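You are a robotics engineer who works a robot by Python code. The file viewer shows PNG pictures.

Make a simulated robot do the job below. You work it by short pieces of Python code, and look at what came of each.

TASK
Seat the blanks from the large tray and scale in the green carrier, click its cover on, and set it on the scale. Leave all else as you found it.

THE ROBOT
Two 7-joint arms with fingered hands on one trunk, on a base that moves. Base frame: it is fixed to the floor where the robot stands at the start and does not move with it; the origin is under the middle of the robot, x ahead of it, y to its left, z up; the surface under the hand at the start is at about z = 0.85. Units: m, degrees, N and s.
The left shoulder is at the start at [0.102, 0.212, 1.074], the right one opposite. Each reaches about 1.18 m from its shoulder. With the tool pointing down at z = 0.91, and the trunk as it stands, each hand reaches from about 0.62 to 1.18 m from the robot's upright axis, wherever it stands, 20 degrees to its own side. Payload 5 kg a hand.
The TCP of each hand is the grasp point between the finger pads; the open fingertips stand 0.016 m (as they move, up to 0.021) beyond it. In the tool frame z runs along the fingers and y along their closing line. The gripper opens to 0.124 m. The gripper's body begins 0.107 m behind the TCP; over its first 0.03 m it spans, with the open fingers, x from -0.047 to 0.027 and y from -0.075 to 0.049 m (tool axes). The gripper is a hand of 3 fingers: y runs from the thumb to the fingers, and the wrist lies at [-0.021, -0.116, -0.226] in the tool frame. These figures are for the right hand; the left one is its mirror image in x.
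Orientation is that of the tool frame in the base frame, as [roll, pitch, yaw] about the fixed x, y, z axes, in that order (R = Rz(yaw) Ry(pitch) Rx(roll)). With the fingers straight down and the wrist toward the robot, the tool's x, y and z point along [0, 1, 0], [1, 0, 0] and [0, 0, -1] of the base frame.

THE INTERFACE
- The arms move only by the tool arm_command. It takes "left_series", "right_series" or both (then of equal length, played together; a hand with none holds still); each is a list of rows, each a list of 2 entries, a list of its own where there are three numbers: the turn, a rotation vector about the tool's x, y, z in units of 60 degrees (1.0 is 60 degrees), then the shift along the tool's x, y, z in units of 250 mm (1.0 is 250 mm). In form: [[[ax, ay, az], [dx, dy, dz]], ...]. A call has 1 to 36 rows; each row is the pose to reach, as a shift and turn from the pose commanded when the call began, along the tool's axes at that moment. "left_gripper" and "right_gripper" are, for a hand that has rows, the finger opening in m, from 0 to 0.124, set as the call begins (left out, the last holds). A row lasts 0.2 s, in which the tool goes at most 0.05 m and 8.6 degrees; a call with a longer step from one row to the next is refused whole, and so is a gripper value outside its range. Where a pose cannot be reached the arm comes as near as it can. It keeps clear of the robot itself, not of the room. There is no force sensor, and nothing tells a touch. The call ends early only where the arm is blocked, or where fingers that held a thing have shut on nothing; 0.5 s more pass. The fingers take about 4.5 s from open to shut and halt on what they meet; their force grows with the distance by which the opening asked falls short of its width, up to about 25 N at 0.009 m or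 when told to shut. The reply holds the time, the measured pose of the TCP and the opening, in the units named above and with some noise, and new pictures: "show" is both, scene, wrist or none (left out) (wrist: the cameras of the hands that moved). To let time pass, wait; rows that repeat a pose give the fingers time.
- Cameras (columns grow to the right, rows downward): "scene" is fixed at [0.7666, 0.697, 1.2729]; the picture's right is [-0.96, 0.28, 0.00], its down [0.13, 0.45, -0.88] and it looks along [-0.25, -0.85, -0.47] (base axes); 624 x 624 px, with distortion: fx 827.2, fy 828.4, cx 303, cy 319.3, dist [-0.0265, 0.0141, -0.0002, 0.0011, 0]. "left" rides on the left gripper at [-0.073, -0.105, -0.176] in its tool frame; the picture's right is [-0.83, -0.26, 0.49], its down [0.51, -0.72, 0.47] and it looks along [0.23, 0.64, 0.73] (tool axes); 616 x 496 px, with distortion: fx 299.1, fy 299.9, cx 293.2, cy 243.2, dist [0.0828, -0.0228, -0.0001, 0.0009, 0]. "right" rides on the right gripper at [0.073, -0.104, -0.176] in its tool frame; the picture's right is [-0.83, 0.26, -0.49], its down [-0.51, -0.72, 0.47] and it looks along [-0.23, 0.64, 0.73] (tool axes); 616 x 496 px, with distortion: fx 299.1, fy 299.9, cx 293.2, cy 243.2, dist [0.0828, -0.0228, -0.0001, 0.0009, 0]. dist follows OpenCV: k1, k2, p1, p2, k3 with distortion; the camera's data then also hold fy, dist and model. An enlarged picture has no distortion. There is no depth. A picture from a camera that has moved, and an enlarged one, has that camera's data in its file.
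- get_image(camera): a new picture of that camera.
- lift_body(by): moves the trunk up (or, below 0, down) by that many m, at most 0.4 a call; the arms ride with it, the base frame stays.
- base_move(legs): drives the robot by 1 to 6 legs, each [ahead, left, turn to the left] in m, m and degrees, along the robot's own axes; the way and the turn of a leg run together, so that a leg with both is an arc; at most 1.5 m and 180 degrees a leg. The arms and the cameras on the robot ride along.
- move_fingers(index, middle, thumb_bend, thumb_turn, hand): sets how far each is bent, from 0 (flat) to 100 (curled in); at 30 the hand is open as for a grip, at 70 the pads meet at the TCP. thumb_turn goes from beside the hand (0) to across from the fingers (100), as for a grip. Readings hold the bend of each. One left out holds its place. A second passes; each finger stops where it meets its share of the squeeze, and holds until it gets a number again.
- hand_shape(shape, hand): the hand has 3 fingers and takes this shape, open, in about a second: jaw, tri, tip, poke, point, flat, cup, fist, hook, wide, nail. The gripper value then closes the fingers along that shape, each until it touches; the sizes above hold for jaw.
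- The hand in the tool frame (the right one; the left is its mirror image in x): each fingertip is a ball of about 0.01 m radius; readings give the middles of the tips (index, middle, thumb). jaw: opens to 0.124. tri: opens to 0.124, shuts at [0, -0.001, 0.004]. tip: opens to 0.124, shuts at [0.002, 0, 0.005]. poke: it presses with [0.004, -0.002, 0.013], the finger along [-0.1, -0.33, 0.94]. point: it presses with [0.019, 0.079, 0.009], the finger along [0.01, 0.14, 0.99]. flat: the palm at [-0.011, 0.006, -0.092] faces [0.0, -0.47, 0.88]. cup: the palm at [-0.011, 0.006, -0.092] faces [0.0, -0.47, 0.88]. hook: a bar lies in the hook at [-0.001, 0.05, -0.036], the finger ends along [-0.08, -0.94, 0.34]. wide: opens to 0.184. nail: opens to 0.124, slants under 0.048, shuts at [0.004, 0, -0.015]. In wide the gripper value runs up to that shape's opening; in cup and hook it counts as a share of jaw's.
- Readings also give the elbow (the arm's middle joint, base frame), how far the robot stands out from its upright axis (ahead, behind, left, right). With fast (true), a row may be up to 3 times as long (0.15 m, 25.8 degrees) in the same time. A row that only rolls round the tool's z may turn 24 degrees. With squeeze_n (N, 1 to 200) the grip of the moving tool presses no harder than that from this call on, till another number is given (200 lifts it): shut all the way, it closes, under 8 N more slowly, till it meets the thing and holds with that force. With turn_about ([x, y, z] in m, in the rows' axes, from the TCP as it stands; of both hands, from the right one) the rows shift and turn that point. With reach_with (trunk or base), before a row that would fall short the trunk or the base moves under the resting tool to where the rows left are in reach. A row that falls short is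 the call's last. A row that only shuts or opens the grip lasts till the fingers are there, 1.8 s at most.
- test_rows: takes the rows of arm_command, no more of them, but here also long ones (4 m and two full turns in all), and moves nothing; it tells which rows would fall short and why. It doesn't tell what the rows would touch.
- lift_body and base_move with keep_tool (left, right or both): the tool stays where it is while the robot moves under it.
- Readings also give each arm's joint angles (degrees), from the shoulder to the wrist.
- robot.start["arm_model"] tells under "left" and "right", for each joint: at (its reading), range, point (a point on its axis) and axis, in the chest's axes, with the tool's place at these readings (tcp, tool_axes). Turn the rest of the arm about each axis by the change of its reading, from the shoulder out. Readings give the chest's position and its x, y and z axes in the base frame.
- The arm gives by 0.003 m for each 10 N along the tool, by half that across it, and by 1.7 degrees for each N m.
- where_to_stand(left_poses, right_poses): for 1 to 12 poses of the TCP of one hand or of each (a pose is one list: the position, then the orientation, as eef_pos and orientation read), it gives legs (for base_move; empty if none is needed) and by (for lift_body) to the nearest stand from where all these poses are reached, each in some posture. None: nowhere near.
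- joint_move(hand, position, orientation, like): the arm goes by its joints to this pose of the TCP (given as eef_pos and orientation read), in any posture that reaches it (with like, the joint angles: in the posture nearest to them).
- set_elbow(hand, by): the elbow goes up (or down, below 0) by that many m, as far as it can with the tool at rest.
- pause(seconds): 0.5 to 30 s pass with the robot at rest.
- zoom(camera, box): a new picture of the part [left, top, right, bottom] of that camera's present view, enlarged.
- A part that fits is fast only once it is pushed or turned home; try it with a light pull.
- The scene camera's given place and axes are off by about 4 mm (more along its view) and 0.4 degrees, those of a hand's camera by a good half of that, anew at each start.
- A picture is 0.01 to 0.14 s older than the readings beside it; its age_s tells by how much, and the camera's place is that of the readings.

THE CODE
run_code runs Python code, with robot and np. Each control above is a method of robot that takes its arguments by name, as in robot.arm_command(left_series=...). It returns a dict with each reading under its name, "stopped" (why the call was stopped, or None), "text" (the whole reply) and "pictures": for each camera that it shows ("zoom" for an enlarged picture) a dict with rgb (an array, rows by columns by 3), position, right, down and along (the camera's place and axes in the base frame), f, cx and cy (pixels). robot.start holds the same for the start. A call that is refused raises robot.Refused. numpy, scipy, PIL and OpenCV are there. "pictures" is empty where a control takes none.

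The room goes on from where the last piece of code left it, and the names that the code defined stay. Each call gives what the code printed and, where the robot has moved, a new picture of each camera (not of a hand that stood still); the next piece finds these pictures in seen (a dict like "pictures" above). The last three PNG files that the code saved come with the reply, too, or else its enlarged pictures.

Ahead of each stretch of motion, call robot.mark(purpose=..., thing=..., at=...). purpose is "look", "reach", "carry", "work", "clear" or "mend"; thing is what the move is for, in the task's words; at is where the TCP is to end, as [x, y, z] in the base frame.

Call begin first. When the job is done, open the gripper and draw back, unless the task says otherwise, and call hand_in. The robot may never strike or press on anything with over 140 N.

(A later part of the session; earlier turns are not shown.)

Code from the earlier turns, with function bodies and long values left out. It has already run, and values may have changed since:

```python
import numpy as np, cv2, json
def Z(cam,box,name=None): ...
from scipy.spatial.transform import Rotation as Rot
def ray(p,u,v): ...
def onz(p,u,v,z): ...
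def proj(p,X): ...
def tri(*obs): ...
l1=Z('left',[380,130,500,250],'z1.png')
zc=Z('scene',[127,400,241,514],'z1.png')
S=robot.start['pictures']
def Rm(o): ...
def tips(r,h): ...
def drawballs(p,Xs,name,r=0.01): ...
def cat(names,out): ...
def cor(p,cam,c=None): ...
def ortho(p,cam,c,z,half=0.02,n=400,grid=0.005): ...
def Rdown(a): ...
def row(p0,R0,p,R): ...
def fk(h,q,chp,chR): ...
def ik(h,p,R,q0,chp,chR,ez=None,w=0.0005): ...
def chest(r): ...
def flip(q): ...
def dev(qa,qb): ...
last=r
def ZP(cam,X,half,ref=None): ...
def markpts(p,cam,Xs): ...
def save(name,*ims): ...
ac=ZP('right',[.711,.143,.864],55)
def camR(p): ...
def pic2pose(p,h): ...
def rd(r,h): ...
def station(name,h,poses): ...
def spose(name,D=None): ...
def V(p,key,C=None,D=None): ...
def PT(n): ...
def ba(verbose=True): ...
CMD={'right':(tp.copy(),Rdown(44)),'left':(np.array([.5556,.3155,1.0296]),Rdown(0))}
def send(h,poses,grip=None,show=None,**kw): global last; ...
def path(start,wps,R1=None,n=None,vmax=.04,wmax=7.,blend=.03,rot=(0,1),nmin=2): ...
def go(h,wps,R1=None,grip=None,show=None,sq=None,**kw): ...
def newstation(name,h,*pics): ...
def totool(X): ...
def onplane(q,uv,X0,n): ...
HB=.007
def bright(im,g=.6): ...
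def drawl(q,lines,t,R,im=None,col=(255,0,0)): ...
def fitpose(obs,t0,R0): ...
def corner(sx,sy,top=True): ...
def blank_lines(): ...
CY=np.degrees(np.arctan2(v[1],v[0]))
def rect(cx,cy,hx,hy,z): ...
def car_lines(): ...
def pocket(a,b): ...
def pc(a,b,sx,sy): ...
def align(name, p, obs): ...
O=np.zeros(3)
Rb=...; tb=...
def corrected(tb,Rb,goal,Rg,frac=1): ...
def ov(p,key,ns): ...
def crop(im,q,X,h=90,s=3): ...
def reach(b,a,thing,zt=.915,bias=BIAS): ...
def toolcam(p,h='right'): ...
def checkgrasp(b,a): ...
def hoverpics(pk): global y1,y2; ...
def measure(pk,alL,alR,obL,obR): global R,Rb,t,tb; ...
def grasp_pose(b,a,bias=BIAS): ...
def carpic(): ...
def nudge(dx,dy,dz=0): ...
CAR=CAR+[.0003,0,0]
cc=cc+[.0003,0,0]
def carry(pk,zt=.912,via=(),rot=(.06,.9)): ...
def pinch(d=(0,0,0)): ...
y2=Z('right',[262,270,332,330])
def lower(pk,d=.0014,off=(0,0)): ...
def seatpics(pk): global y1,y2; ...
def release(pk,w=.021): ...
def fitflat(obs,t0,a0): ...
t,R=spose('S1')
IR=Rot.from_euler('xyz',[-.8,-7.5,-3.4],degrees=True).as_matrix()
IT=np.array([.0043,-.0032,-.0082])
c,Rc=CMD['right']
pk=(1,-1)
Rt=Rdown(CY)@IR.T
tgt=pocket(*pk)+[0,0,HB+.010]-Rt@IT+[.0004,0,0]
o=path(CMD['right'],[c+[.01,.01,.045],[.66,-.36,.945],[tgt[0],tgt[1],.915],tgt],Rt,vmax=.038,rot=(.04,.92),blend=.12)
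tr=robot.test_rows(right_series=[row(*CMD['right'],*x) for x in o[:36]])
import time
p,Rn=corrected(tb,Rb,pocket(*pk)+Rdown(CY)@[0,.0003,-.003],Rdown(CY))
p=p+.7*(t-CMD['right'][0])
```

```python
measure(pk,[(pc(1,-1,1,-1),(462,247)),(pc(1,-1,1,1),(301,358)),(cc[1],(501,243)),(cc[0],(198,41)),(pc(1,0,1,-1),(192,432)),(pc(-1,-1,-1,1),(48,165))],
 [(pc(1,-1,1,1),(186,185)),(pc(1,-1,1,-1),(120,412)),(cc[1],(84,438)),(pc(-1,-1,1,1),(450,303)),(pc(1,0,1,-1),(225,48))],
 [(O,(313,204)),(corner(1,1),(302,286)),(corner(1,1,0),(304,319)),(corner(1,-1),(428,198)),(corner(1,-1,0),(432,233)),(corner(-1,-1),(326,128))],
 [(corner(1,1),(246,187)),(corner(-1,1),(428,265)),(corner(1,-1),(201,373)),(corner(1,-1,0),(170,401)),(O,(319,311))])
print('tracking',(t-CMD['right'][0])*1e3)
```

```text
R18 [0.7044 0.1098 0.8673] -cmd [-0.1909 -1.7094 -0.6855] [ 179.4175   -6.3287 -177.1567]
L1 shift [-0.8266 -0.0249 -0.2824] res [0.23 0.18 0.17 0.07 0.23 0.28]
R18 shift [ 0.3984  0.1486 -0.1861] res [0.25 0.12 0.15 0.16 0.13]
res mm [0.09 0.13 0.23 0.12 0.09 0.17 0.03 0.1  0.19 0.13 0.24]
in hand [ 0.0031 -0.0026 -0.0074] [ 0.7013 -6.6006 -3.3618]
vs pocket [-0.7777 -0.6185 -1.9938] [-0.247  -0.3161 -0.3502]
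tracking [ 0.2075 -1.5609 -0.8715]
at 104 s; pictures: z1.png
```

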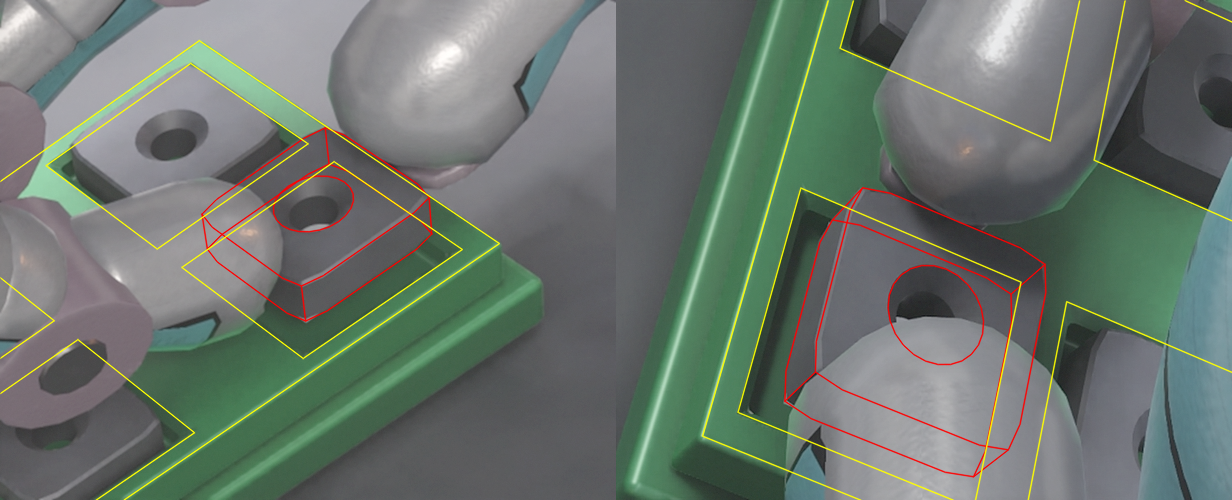

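```python
nudge(.0009,.0007,.0031);seatpics(pk)
```

```text
t=104.5 cmd [0.7036 0.1121 0.8649] err [ 0.2 -1.2 -0.6] fk [ 0.  -1.3 -1.8] [179.4, -6.4, -177.1] w 0.0088 tips [[0.0051, 0.0131, -0.0133], [-0.0133, -0.0035, -0.0686], [0.0027, -0.0203, -0.0156]] q [106.6, 20.0, -108.0, 78.6, 123.9, -44.9, -50.9] el [0.5176, -0.3446, 1.2381]
at 104 s; pictures: scene, right, z1.png, z2.png
```

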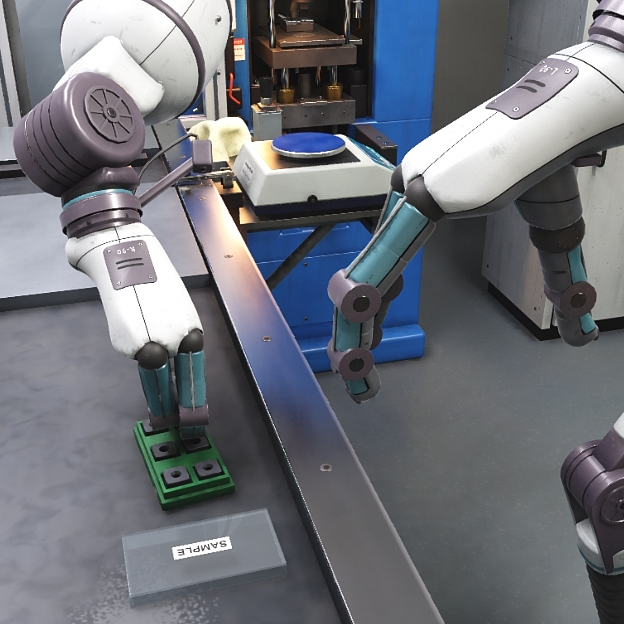

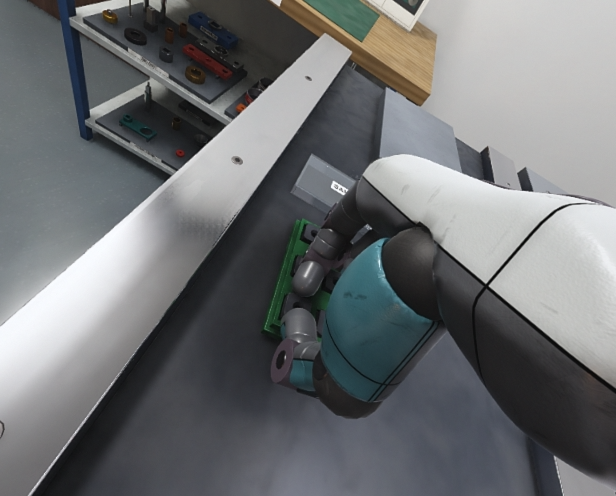

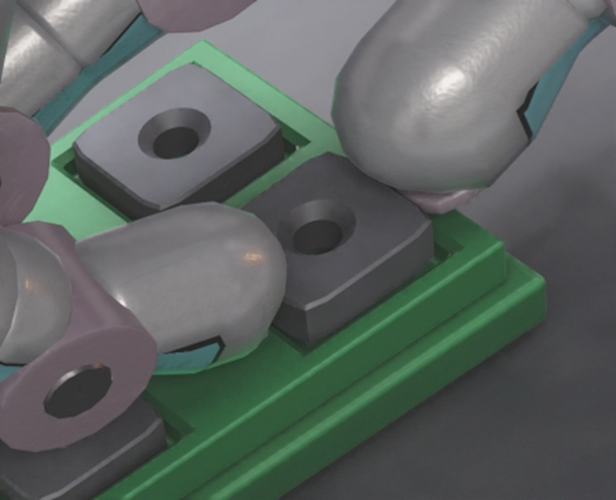

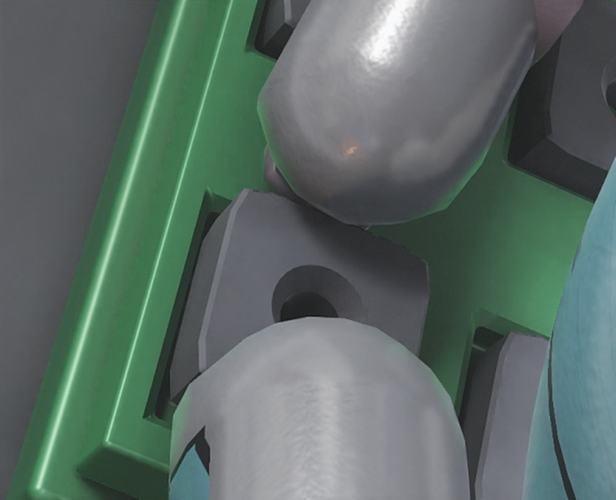

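```python
release(pk,.0175)
```

```text
t=105.5 cmd [0.7036 0.1121 0.8649] err [ 0.5 -1.2 -0.2] fk [-0.  -0.9 -1.2] [179.4, -6.4, -177.2] w 0.0177 tips [[0.0047, 0.0195, -0.0146], [-0.0128, -0.0053, -0.0587], [0.0038, -0.0202, -0.0162]] q [106.6, 20.0, -107.9, 78.6, 123.9, -45.0, -50.9] el [0.5149, -0.3434, 1.2416]
at 106 s; pictures: scene, right, z1.png, z2.png
```

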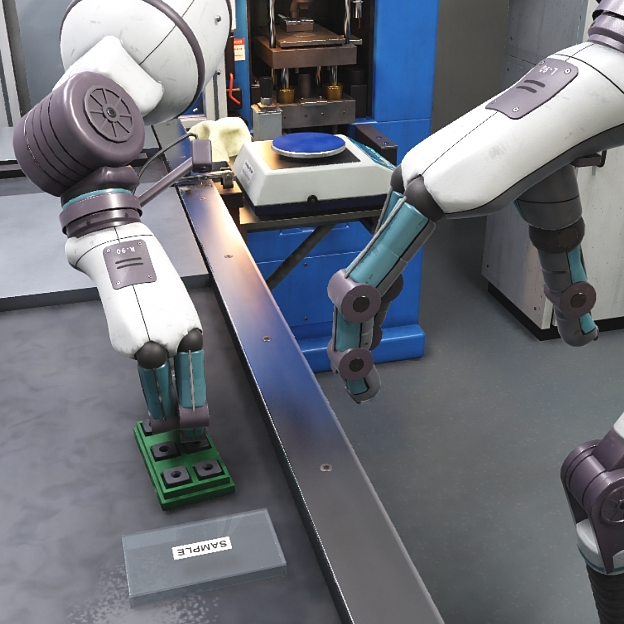

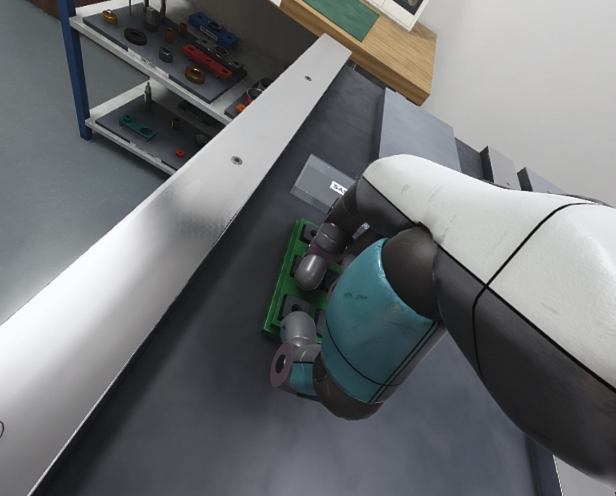

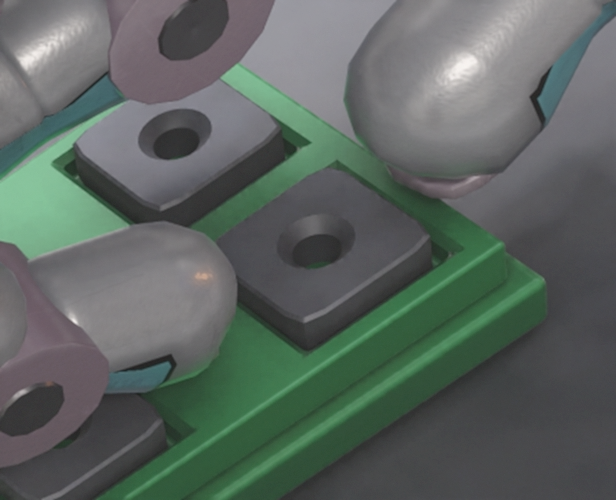

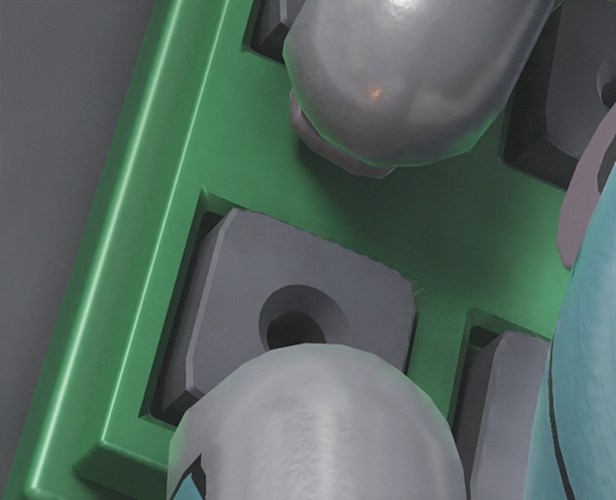

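```python
k1=Z('scene',[112,470,296,624]);k2=Z('left',[312,190,408,274]);k3=Z('scene',[235,500,315,590])
save('z1.png',k1['rgb']);save('z2.png',k2['rgb']);save('z3.png',k3['rgb'])
qs=V(zc,'scene');Rc0=Rdown(CY);C00=CAR-[.0003,0,0]
for n,a,b in [('flange top near+y',(591,463),(195,394)),('flange bot near+y',(592,500),(199,406)),('flange top far+y',(192,568),(93,290)),('step foot near+y',(565,452),(197,385))]:
    X,e=tri((qs,*a),(V(l1,'L0'),*b));print(n,X,(X-C00)@Rc0,e)
for n,a,b in [('flange top far-y',(35,153),(491,414)),('flange bot far-y',(37,188),(485,440)),('step foot far-y',(55,157),(482,402))]:
    X,e=tri((qs,*a),(V(ac,'R1'),*b));print(n,X,(X-C00)@Rc0,e)
```

```text
flange top near+y [0.6773 0.194  0.8589] [0.0283 0.0524 0.0069] [0.0003, 0.0003]
flange bot near+y [0.6773 0.1941 0.8522] [0.0283 0.0525 0.0136] [0.0001, 0.0001]
flange top far+y [0.734  0.1997 0.858 ] [-0.0287  0.0523  0.0078] [0.0003, 0.0003]
step foot near+y [0.68   0.1916 0.8593] [0.0258 0.0498 0.0065] [0.0003, 0.0003]
flange top far-y [0.7444 0.0961 0.859 ] [-0.0286 -0.0518  0.0068] [0.0, 0.0]
flange bot far-y [0.7446 0.0952 0.8518] [-0.0288 -0.0526  0.0141] [0.0001, 0.0001]
step foot far-y [0.7421 0.0988 0.8599] [-0.0266 -0.0488  0.006 ] [0.0006, 0.0006]
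at 106 s; pictures: z1.png, z2.png, z3.png
```

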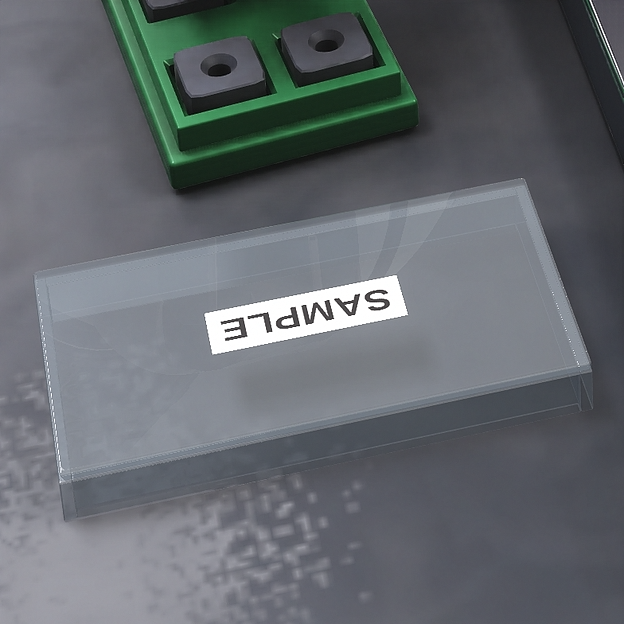

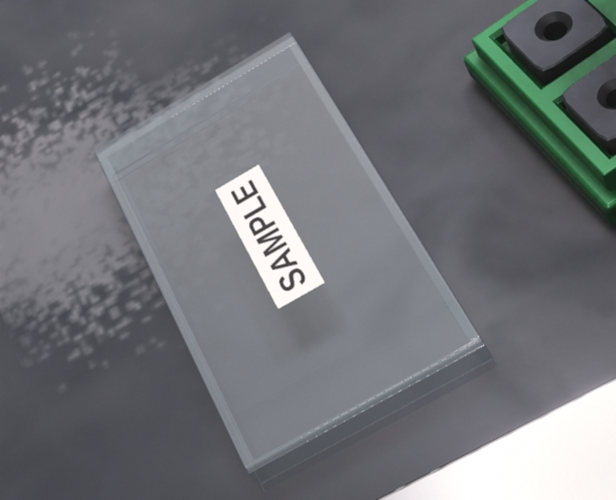

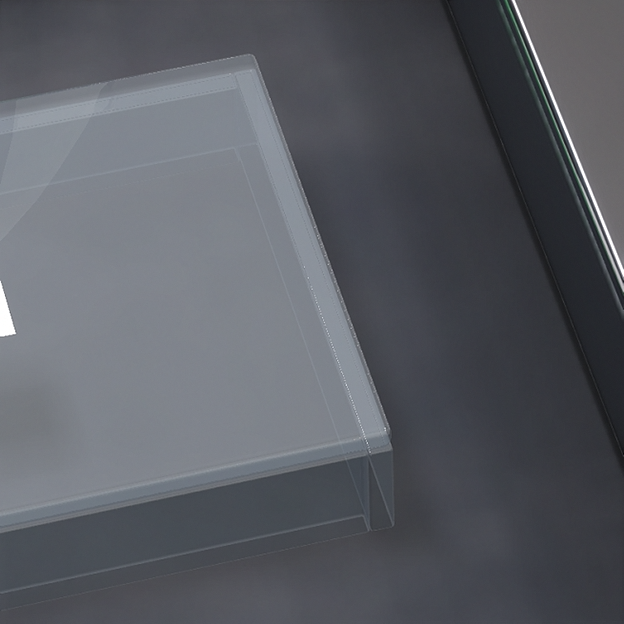

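```python
cv=[]
for a,b in [((35,271),(290,33)),((525,178),(483,342)),((592,365),(248,469)),((59,478),(96,153))]:
    X,e=tri((V(k1,'scene'),*a),(V(k2,'L1'),*b));cv.append(X);print(X,e)
print('bottom',tri((V(k1,'scene'),594,409),(V(k2,'L1'),264,487)))
lb=[]
for a,b in [((205,313),(258,164)),((397,275),(325,283)),((408,314),(279,308)),((213,354),(215,190))]:
    X,e=tri((V(k1,'scene'),*a),(V(k2,'L1'),*b));lb.append(X);print('label',X,e)
cv=np.array(cv);lb=np.array(lb);COV=cv.mean(0);v=cv[0]+cv[3]-cv[1]-cv[2];COVA=np.degrees(np.arctan2(v[1],v[0]));print(COV,COVA,[np.linalg.norm(cv[i]-cv[(i+1)%4]) for i in range(4)],lb.mean(0))
Rg=Rdown(COVA+90);pg=COV-Rg@[-.001,0,0]
robot.mark(purpose='reach',thing='cover',at=[float(pg[0]),float(pg[1]),0.871])
c=CMD['right'][0]
go('right',[[c[0],c[1],.905],[pg[0],pg[1],.91]],Rg,vmax=.04,rot=(.15,1))
r=robot.hand_shape(shape='jaw',hand='right');last=r;print(r['t'],r['right_fingertips'],r['right_grip_width'])
zcar=carpic()
```

```text
[0.7664 0.2301 0.8629] [0.0, 0.0]
[0.661  0.231  0.8624] [0.0001, 0.0001]
[0.6619 0.2883 0.862 ] [0.0002, 0.0002]
[0.7674 0.2874 0.8616] [0.0001, 0.0001]
bottom (array([0.6622, 0.2886, 0.8508]), [0.0007, 0.0007])
label [0.7343 0.2531 0.8636] [0.0002, 0.0002]
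label [0.6942 0.2534 0.8634] [0.0, 0.0]
label [0.6945 0.2653 0.8635] [0.0001, 0.0001]
label [0.7344 0.2651 0.8635] [0.0001, 0.0001]
[0.7142 0.2592 0.8622] -0.4817566316908546 [np.float64(0.1053426173618715), np.float64(0.05735098869797104), np.float64(0.10553274544849547), np.float64(0.05730989803939519)] [0.7144 0.2593 0.8635]
t=107.2 cmd [0.7132 0.2592 0.91  ] err [ 0.   0.9 -1.2] fk [-2.1  0.9 -1.8] [-179.7, -0.1, 179.5] w 0.0177 tips [[0.0047, 0.0195, -0.0146], [-0.0132, -0.005, -0.057], [0.0027, -0.0201, -0.0165]] q [112.0, 5.5, -110.7, 73.6, 118.2, -37.8, -36.1] el [0.5357, -0.2227, 1.2839]
108.1 [[0.0071, 0.0642, 0.0064], [-0.0157, 0.0666, 0.005], [0.0019, -0.0694, 0.0025]] 0.1145
at 108 s; pictures: scene, right, z2.png
```

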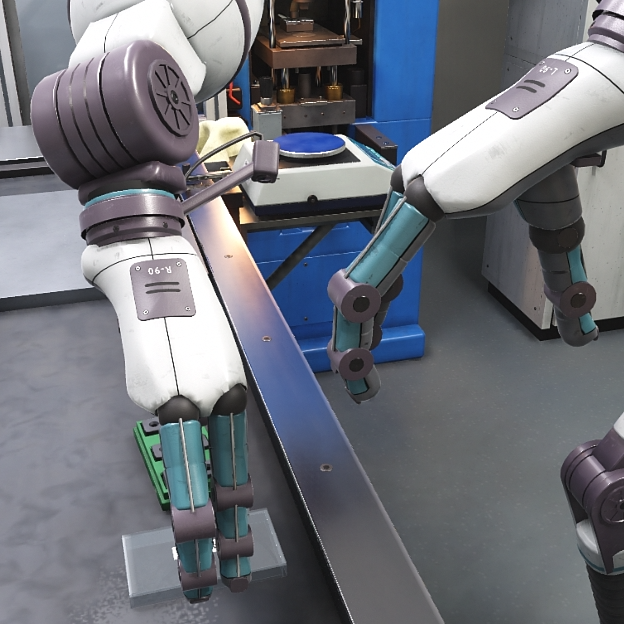

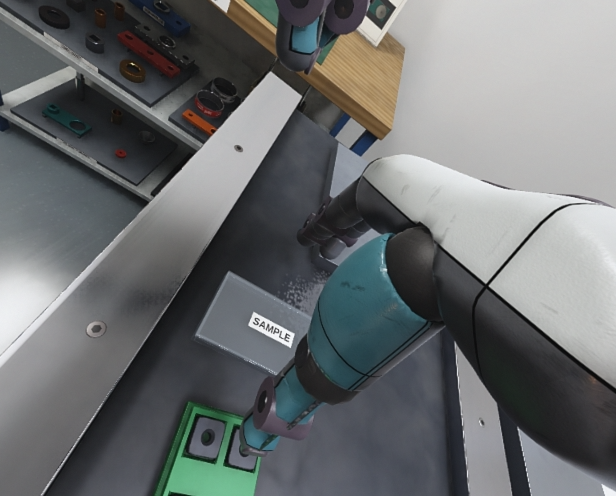

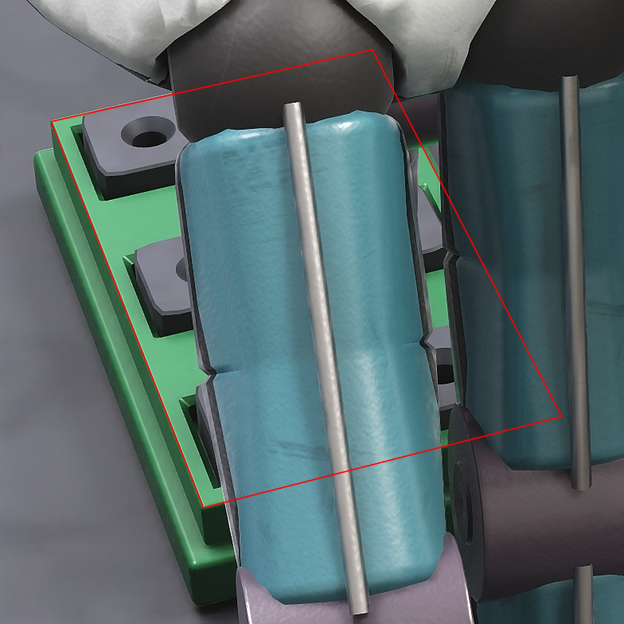

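```python
lc=ZP('left',CAR,62,S['left']);q=V(lc,'L1');im=bright(lc['rgb'],.8)
for a in(1,-1):
    for b in(-1,0,1):drawl(q,blank_lines()[:1],pocket(a,b)+[0,0,.0032],Rdown(CY),im)
save('z1.png',bright(lc['rgb'],.8),im)
go('right',[[pg[0]+.0005,pg[1],.887]],n=11,grip=.067,sq=15)
l3=ZP('left',COV+[0,0,.01],60,S['left']);save('z2.png',l3['rgb'])
```

```text
t=112.0 cmd [0.7137 0.2592 0.887 ] err [ 1.6  0.3 -0.4] fk [ 1.3 -0.  -0.1] [-179.9, 0.0, 179.5] w 0.0675 tips [[0.0077, 0.0431, 0.0046], [-0.0155, 0.0433, 0.0044], [-0.0003, -0.0447, 0.0038]] q [109.8, 5.3, -110.3, 72.0, 117.2, -37.5, -37.3] el [0.5367, -0.2208, 1.2626]
at 112 s; pictures: scene, right, z1.png, z2.png
```

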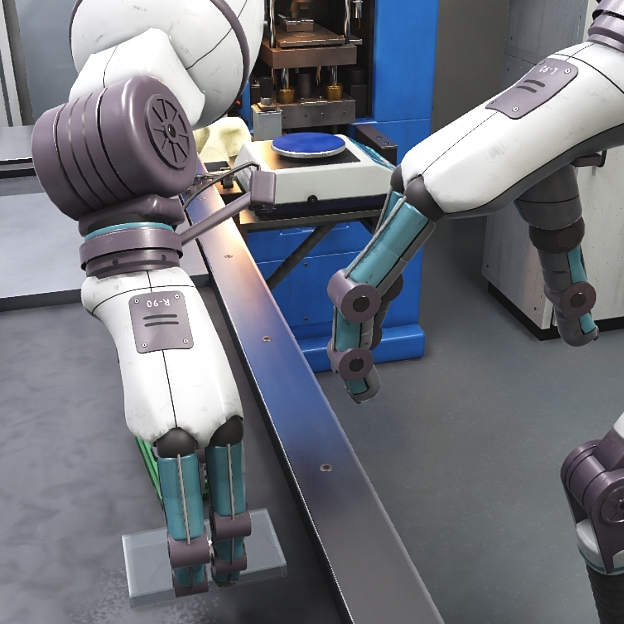

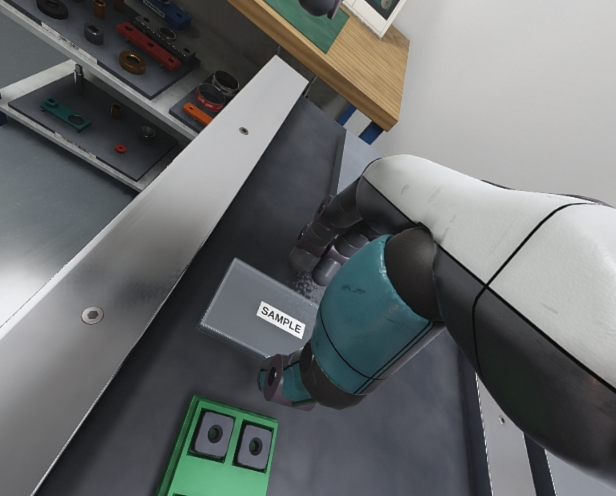

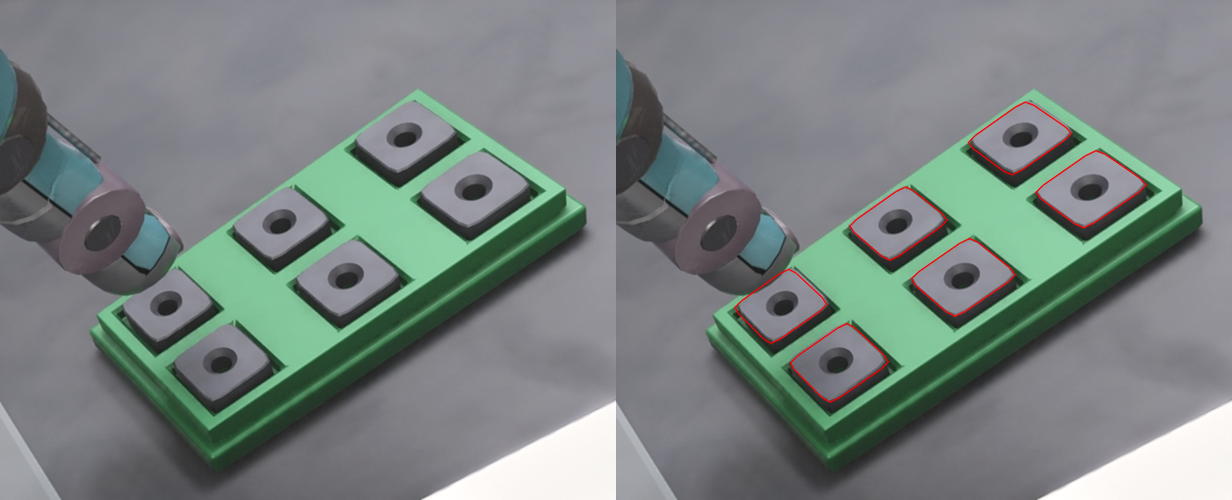

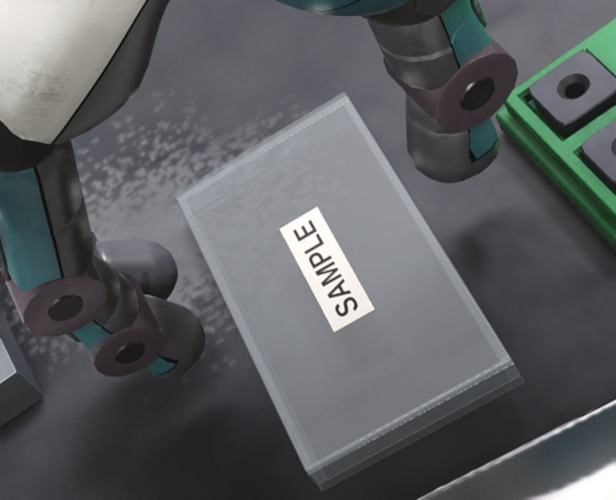

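```python
go('right',[[pg[0]-.0005,pg[1]+.0003,.8672]],vmax=.01)
r=send('right',[CMD['right']],grip=.04,squeeze_n=15)
l3=ZP('left',COV+[0,0,.005],60,S['left']);s3=Z('scene',[112,470,296,624]);save('z1.png',l3['rgb'],s3['rgb'])
```

```text
t=112.9 cmd [0.7127 0.2595 0.8672] err [-1.  -0.1  0.7] fk [0.1 0.1 0.2] [-179.9, 0.0, 179.5] w 0.0671 tips [[0.0077, 0.0431, 0.0046], [-0.0155, 0.0433, 0.0044], [-0.0003, -0.0447, 0.0038]] q [108.6, 4.9, -111.4, 71.3, 117.5, -36.2, -38.3] el [0.534, -0.2198, 1.2523]
t=114.0 cmd [0.7127 0.2595 0.8672] err [-1.1 -0.4  0.6] fk [-0.8  0.2 -0. ] [-179.8, 0.0, 179.5] w 0.0524 tips [[0.0088, 0.0356, 0.0048], [-0.0155, 0.0363, 0.0049], [0.0009, -0.038, 0.0024]] q [108.6, 4.9, -111.4, 71.4, 117.4, -36.2, -38.2] el [0.5351, -0.2198, 1.254]
at 114 s; pictures: scene, right, z1.png
```

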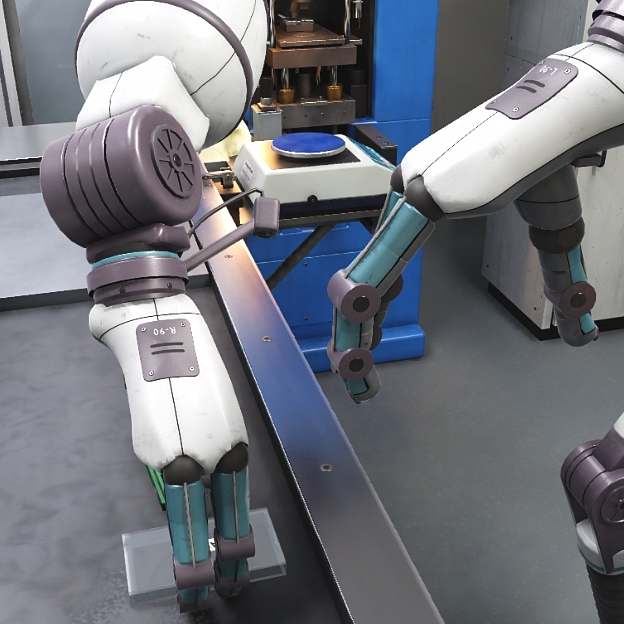

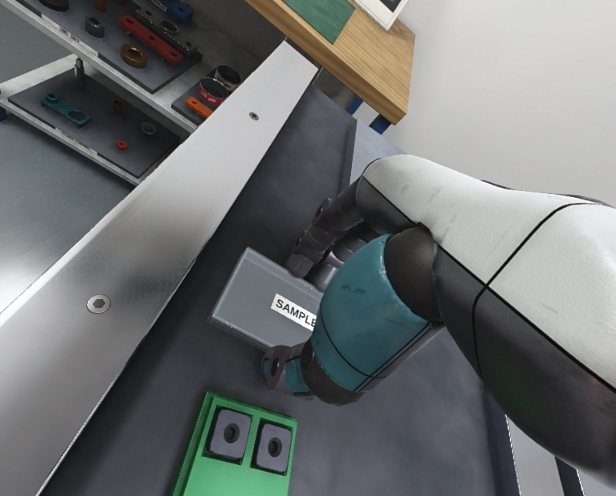

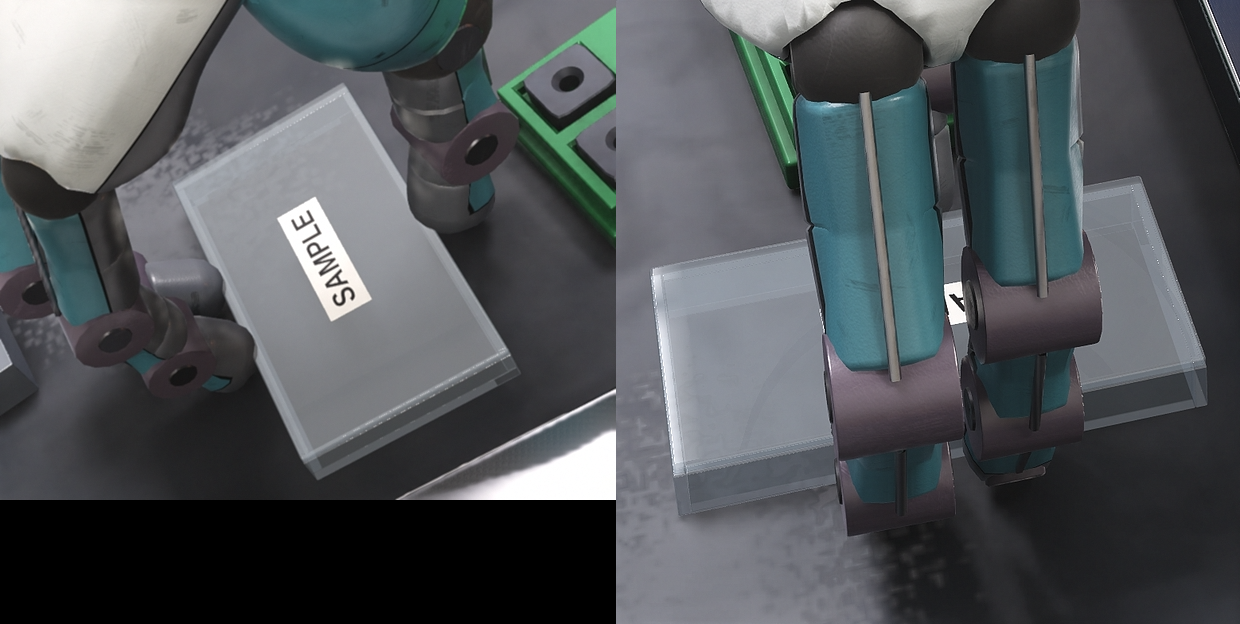

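```python
Rt=Rdown(CY-90);tgt=CAR-Rt@[-.0022,-.0008,0];tgt[2]=.8895
c,Rc=CMD['right']
robot.mark(purpose='carry',thing='cover',at=[float(tgt[0]),float(tgt[1]),0.8755])
o=path(CMD['right'],[[c[0],c[1],.905],[tgt[0],tgt[1],.905],tgt],Rt,vmax=.03,wmax=7.5,rot=(.12,.93),blend=.02)
tr=robot.test_rows(right_series=[row(*CMD['right'],*x) for x in o]);print(len(o));assert 'every row' in tr['text'],tr['text']
send('right',o)
def coverpics():
    global c1,c2,c3
    c1=Z('scene',[112,372,252,512]);c2=Z('right',[185,215,345,375]);c3=ZP('left',CAR+[0,0,.008],65,S['left'])
    save('z1.png',bright(c1['rgb'],.8));save('z2.png',bright(c2['rgb'],.8));save('z3.png',bright(c3['rgb'],.8))
coverpics()
```

```text
18
t=118.0 cmd [0.7116 0.147  0.8895] err [-1.8  1.7  1. ] fk [-1.2  1.5  0.3] [180.0, 0.1, 96.0] w 0.0521 tips [[0.0088, 0.0356, 0.0048], [-0.0153, 0.0352, 0.004], [0.0009, -0.038, 0.0024]] q [112.8, 13.1, -113.1, 98.3, 47.1, -65.9, 96.2] el [0.5314, -0.2881, 1.2885]
at 118 s; pictures: scene, right, z1.png, z2.png, z3.png
```

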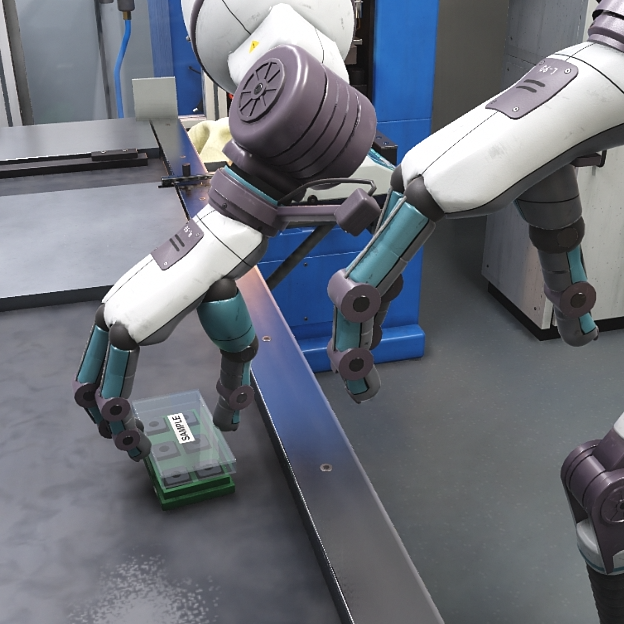

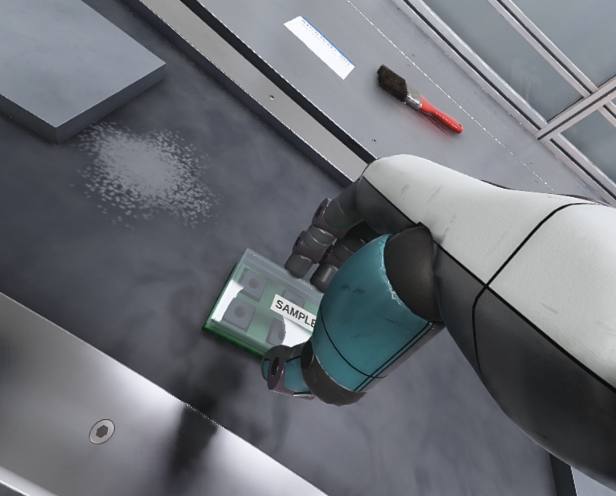

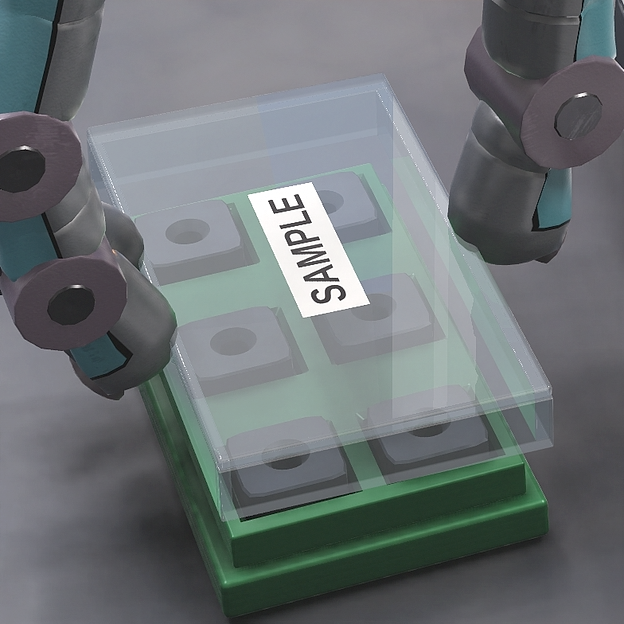

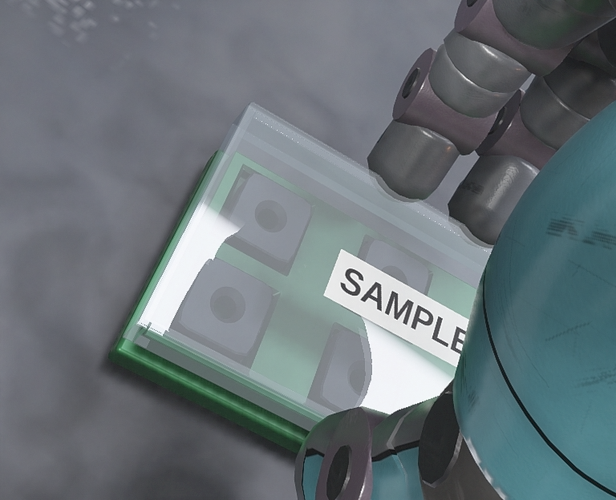

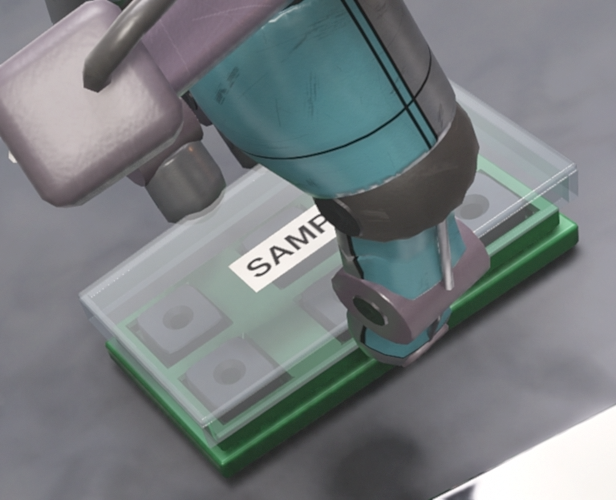

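```python
HC=.012
def cvc(sx,sy,top=True):return np.array([sx*.0287,sy*.0527,.0007 if top else HC])
def lbc(sx,sy):return np.array([sx*.006,sy*.020,-.0003])
def flc(sx,sy,z=.0069):return CAR+Rdown(CY)@[sx*.0285,sy*.0523,z]
def cov_lines():return [rect(0,0,.0287,.0527,.0007),rect(0,0,.0287,.0527,HC),rect(0,0,.006,.02,-.0003)]
qs=V(c1,'scene')
print(proj(qs,[cc[2],cc[3],flc(1,1),flc(-1,1)]))
align('L1',c3,[(flc(1,-1),(578,229)),(flc(1,1),(221,467)),(flc(-1,1),(108,345)),(cc[1],(558,211))])
ql=V(c3,'L1')
obs=[(qs,cvc(-1,-1),(87,127)),(qs,cvc(1,-1),(385,73)),(qs,cvc(1,1),(551,389)),(qs,cvc(-1,1),(216,460)),(qs,cvc(1,1,0),(554,446)),(qs,cvc(-1,1,0),(222,521)),(qs,lbc(-1,-1),(247,194)),(qs,lbc(1,-1),(312,182)),(qs,lbc(1,1),(370,304)),(qs,lbc(-1,1),(302,318)),
(ql,cvc(-1,1),(79,294)),(ql,cvc(1,-1),(577,166)),(ql,cvc(1,1),(203,423)),(ql,cvc(1,1,0),(211,447)),(ql,cvc(1,-1,0),(579,194)),(ql,lbc(-1,1),(228,266)),(ql,lbc(1,1),(256,293))]
def coverfit(obs):
    global tc,Rcv
    tc,Rcv=fitpose(obs,CAR+[0,0,.02],Rdown(CY))
    print('top',tc,'bottom vs carrier',(tc+Rcv@[0,0,HC]-CAR)@Rdown(CY)*1e3,Rot.from_matrix(Rdown(CY).T@Rcv).as_euler('xyz',degrees=True))
coverfit(obs)
newstation('C1','right',seen['right'],c2)
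save('z1.png',*[drawl(q,car_lines()[:1]+[rect(0,0,.0287,.0527,.0069)],CAR,Rdown(CY),drawl(q,cov_lines(),tc,Rcv,bright(q['rgb'],.8)),(255,255,0)) for q in (qs,ql,V(c2,'C1'))])
```

```text
[[524.5677 462.3978]
 [231.8511 538.5967]
 [546.0902 500.0335]
 [223.4148 583.5728]]
L1 shift [-0.3372  0.0997  0.8865] res [0.43 0.6  0.52 0.13]
res mm [0.12 0.28 0.24 0.42 0.83 0.81 0.09 0.19 0.19 0.12 0.57 0.08 0.62 0.15 0.34 0.49 0.27]
top [0.7095 0.1456 0.8857] bottom vs carrier [ 1.0086  0.8572 -7.8427] [ 0.6395 -1.8695  0.2516]
C1 [0.71   0.1493 0.8904] -cmd [-1.5716  2.2744  0.868 ] [179.9735  -0.0001  96.0355]
at 118 s; pictures: z1.png
```

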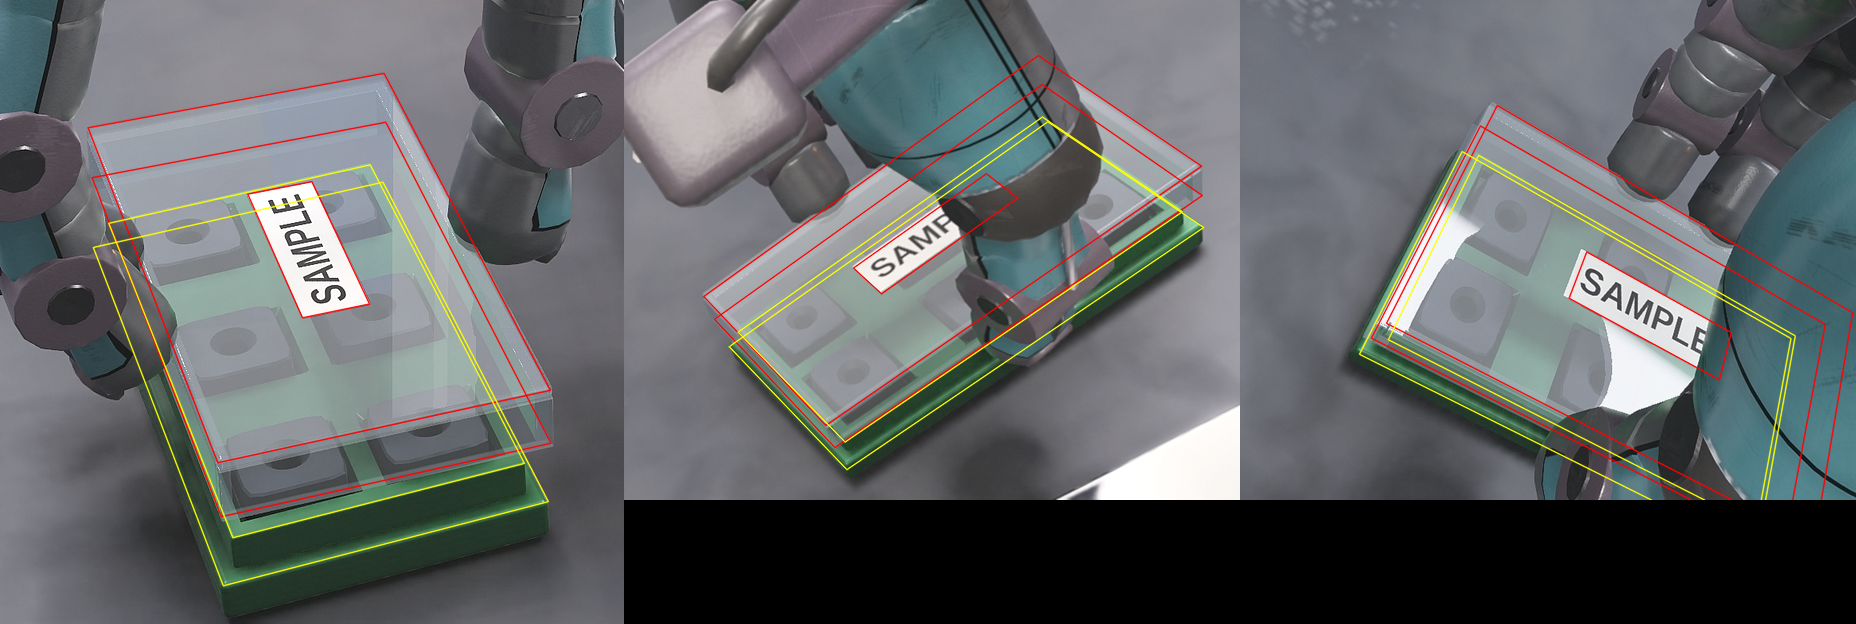

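```python
def covgoal(dz):
    dR=Rdown(CY)@Rcv.T;p,Rc=CMD['right']
    return CAR+[0,0,dz]+dR@(p-(tc+Rcv@[0,0,HC])),dR@Rc
p,Rn=covgoal(.0018);p=p+[-.0005,.0005,.0003]
go('right',[p],Rn,vmax=.004);coverpics()
```

```text
t=118.9 cmd [0.7127 0.1466 0.8837] err [-1.5  0.8 -0. ] fk [-1.2  2.4 -0. ] [-178.2, -0.6, 95.9] w 0.0521 tips [[0.0088, 0.0356, 0.0048], [-0.0153, 0.0352, 0.004], [0.0009, -0.038, 0.0024]] q [112.7, 13.0, -113.3, 97.1, 49.1, -64.3, 95.0] el [0.5294, -0.2847, 1.2838]
at 119 s; pictures: scene, right, z1.png, z2.png, z3.png
```

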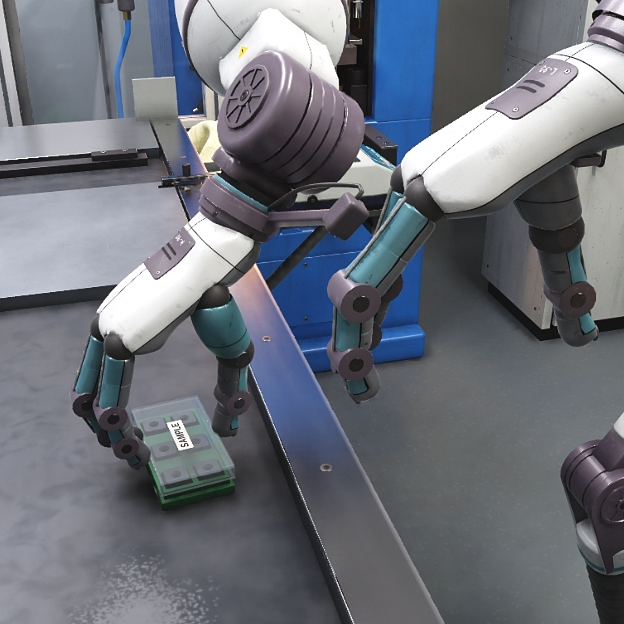

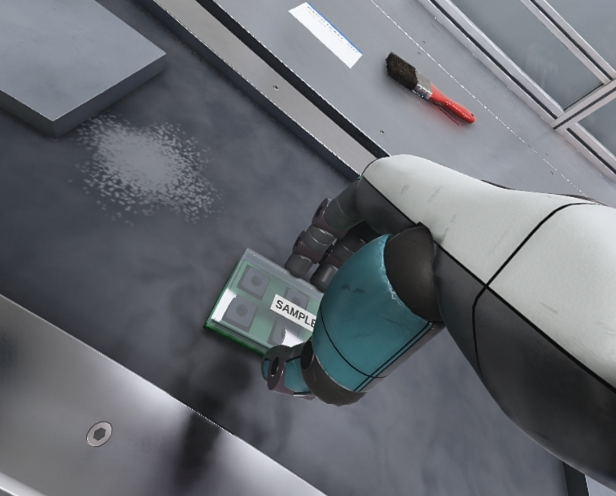

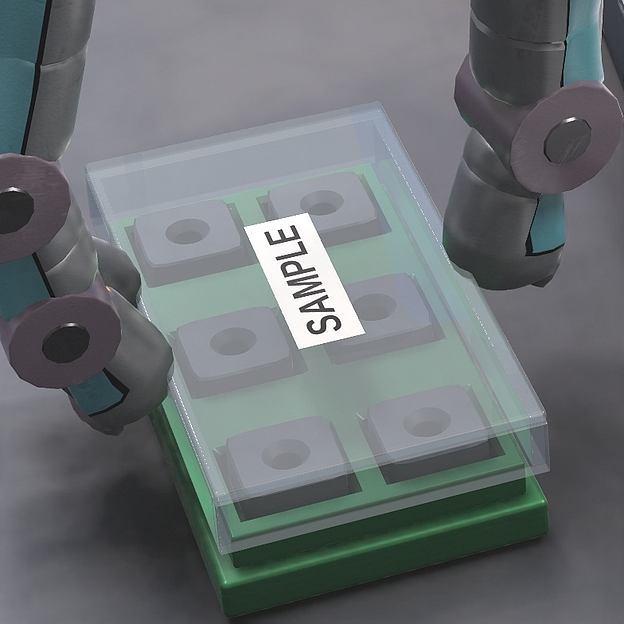

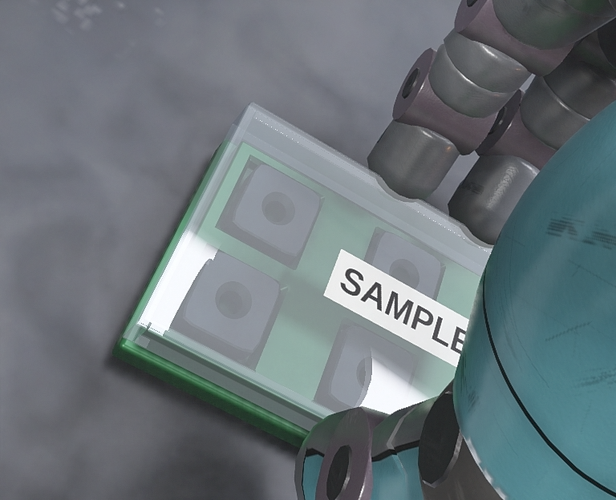

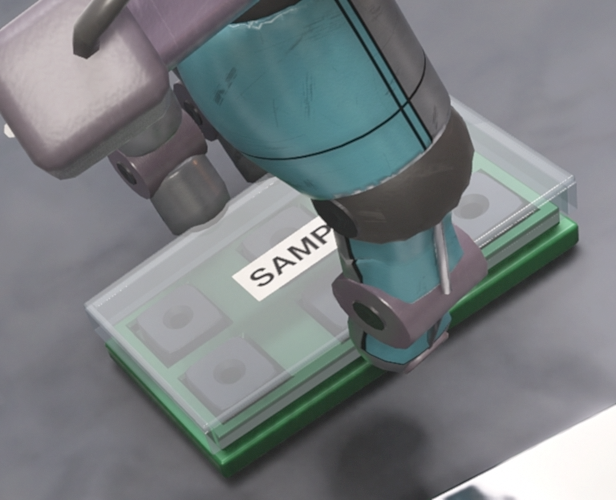

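```python
qs=V(c1,'scene')
align('L1',c3,[(flc(1,-1,.0075),(578,228)),(flc(1,1,.0075),(221,466)),(flc(-1,1,.0075),(108,345)),(cc[1],(558,210))])
ql=V(c3,'L1')
obs=[(qs,cvc(-1,-1),(85,166)),(qs,cvc(1,-1),(379,100)),(qs,cvc(1,1),(546,413)),(qs,cvc(-1,1),(214,495)),(qs,cvc(1,1,0),(550,470)),(qs,cvc(-1,1,0),(220,554)),(qs,lbc(-1,-1),(243,226)),(qs,lbc(1,-1),(308,212)),(qs,lbc(1,1),(366,333)),(qs,lbc(-1,1),(298,349)),
(ql,cvc(-1,1),(84,305)),(ql,cvc(1,-1),(576,174)),(ql,cvc(1,1),(205,428)),(ql,cvc(1,1,0),(214,455)),(ql,cvc(1,-1,0),(578,205)),(ql,lbc(-1,1),(232,275)),(ql,lbc(1,1),(259,302))]
coverfit(obs)
save('z1.png',*[drawl(q,car_lines(),CAR,Rdown(CY),drawl(q,cov_lines(),tc,Rcv,bright(q['rgb'],.8)),(255,255,0)) for q in (qs,ql)])
```

```text
L1 shift [-0.6082  0.2332  0.5392] res [0.31 0.7  0.43 0.27]
res mm [0.36 0.21 0.27 0.36 0.83 0.59 0.06 0.32 0.33 0.1  0.6  0.58 0.59 0.47 0.4  0.76 0.2 ]
top [0.7108 0.1453 0.8791] bottom vs carrier [ 0.2091  0.5917 -1.2288] [0.0959 0.2741 0.1042]
at 119 s; pictures: z1.png
```

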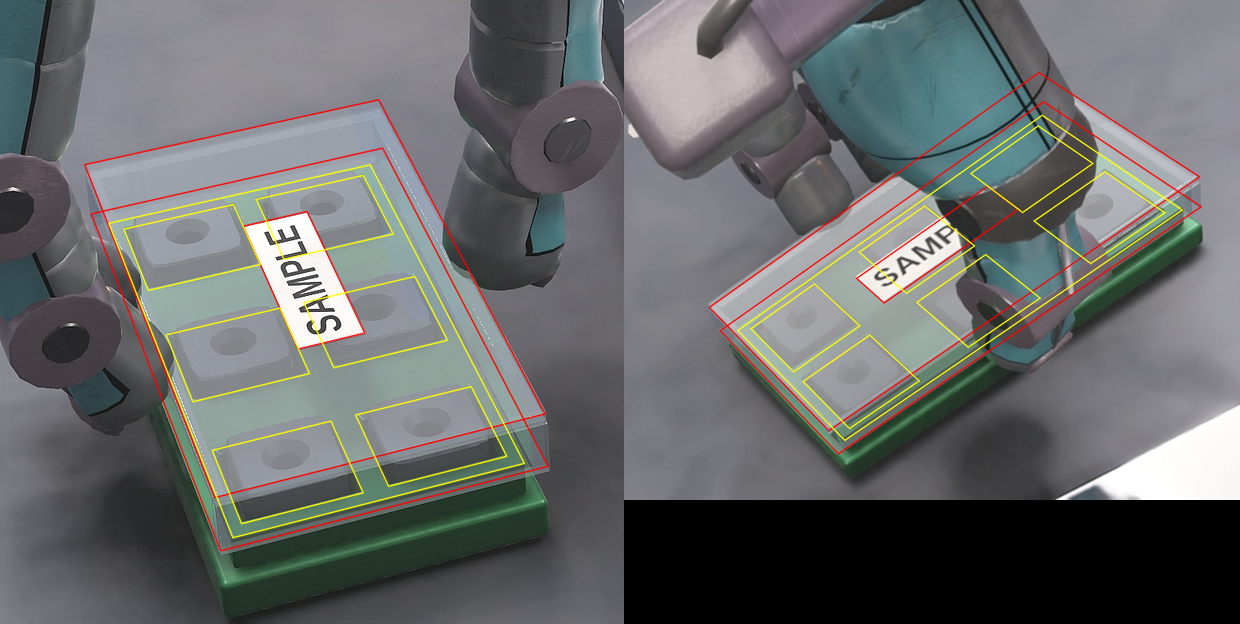

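```python
p,Rc=CMD['right'];p1=p+Rdown(CY)@[-.0002,-.0006,0]
robot.mark(purpose='work',thing='cover',at=list(map(float,p1-[0,0,.0075])))
send('right',[(p1-[0,0,z],Rc) for z in (.0002,.0015,.0035,.0055,.0075)]);coverpics()
```

```text
t=120.4 cmd [0.713  0.146  0.8762] err [0.2 0.3 0.1] fk [-0.3  1.2  0.3] [-178.3, -0.7, 95.9] w 0.052 tips [[0.0078, 0.0349, 0.0048], [-0.0156, 0.0354, 0.0044], [0.0002, -0.038, 0.0031]] q [112.0, 13.1, -113.4, 96.7, 48.4, -64.0, 95.0] el [0.53, -0.2865, 1.2803]
at 120 s; pictures: scene, right, z1.png, z2.png, z3.png
```

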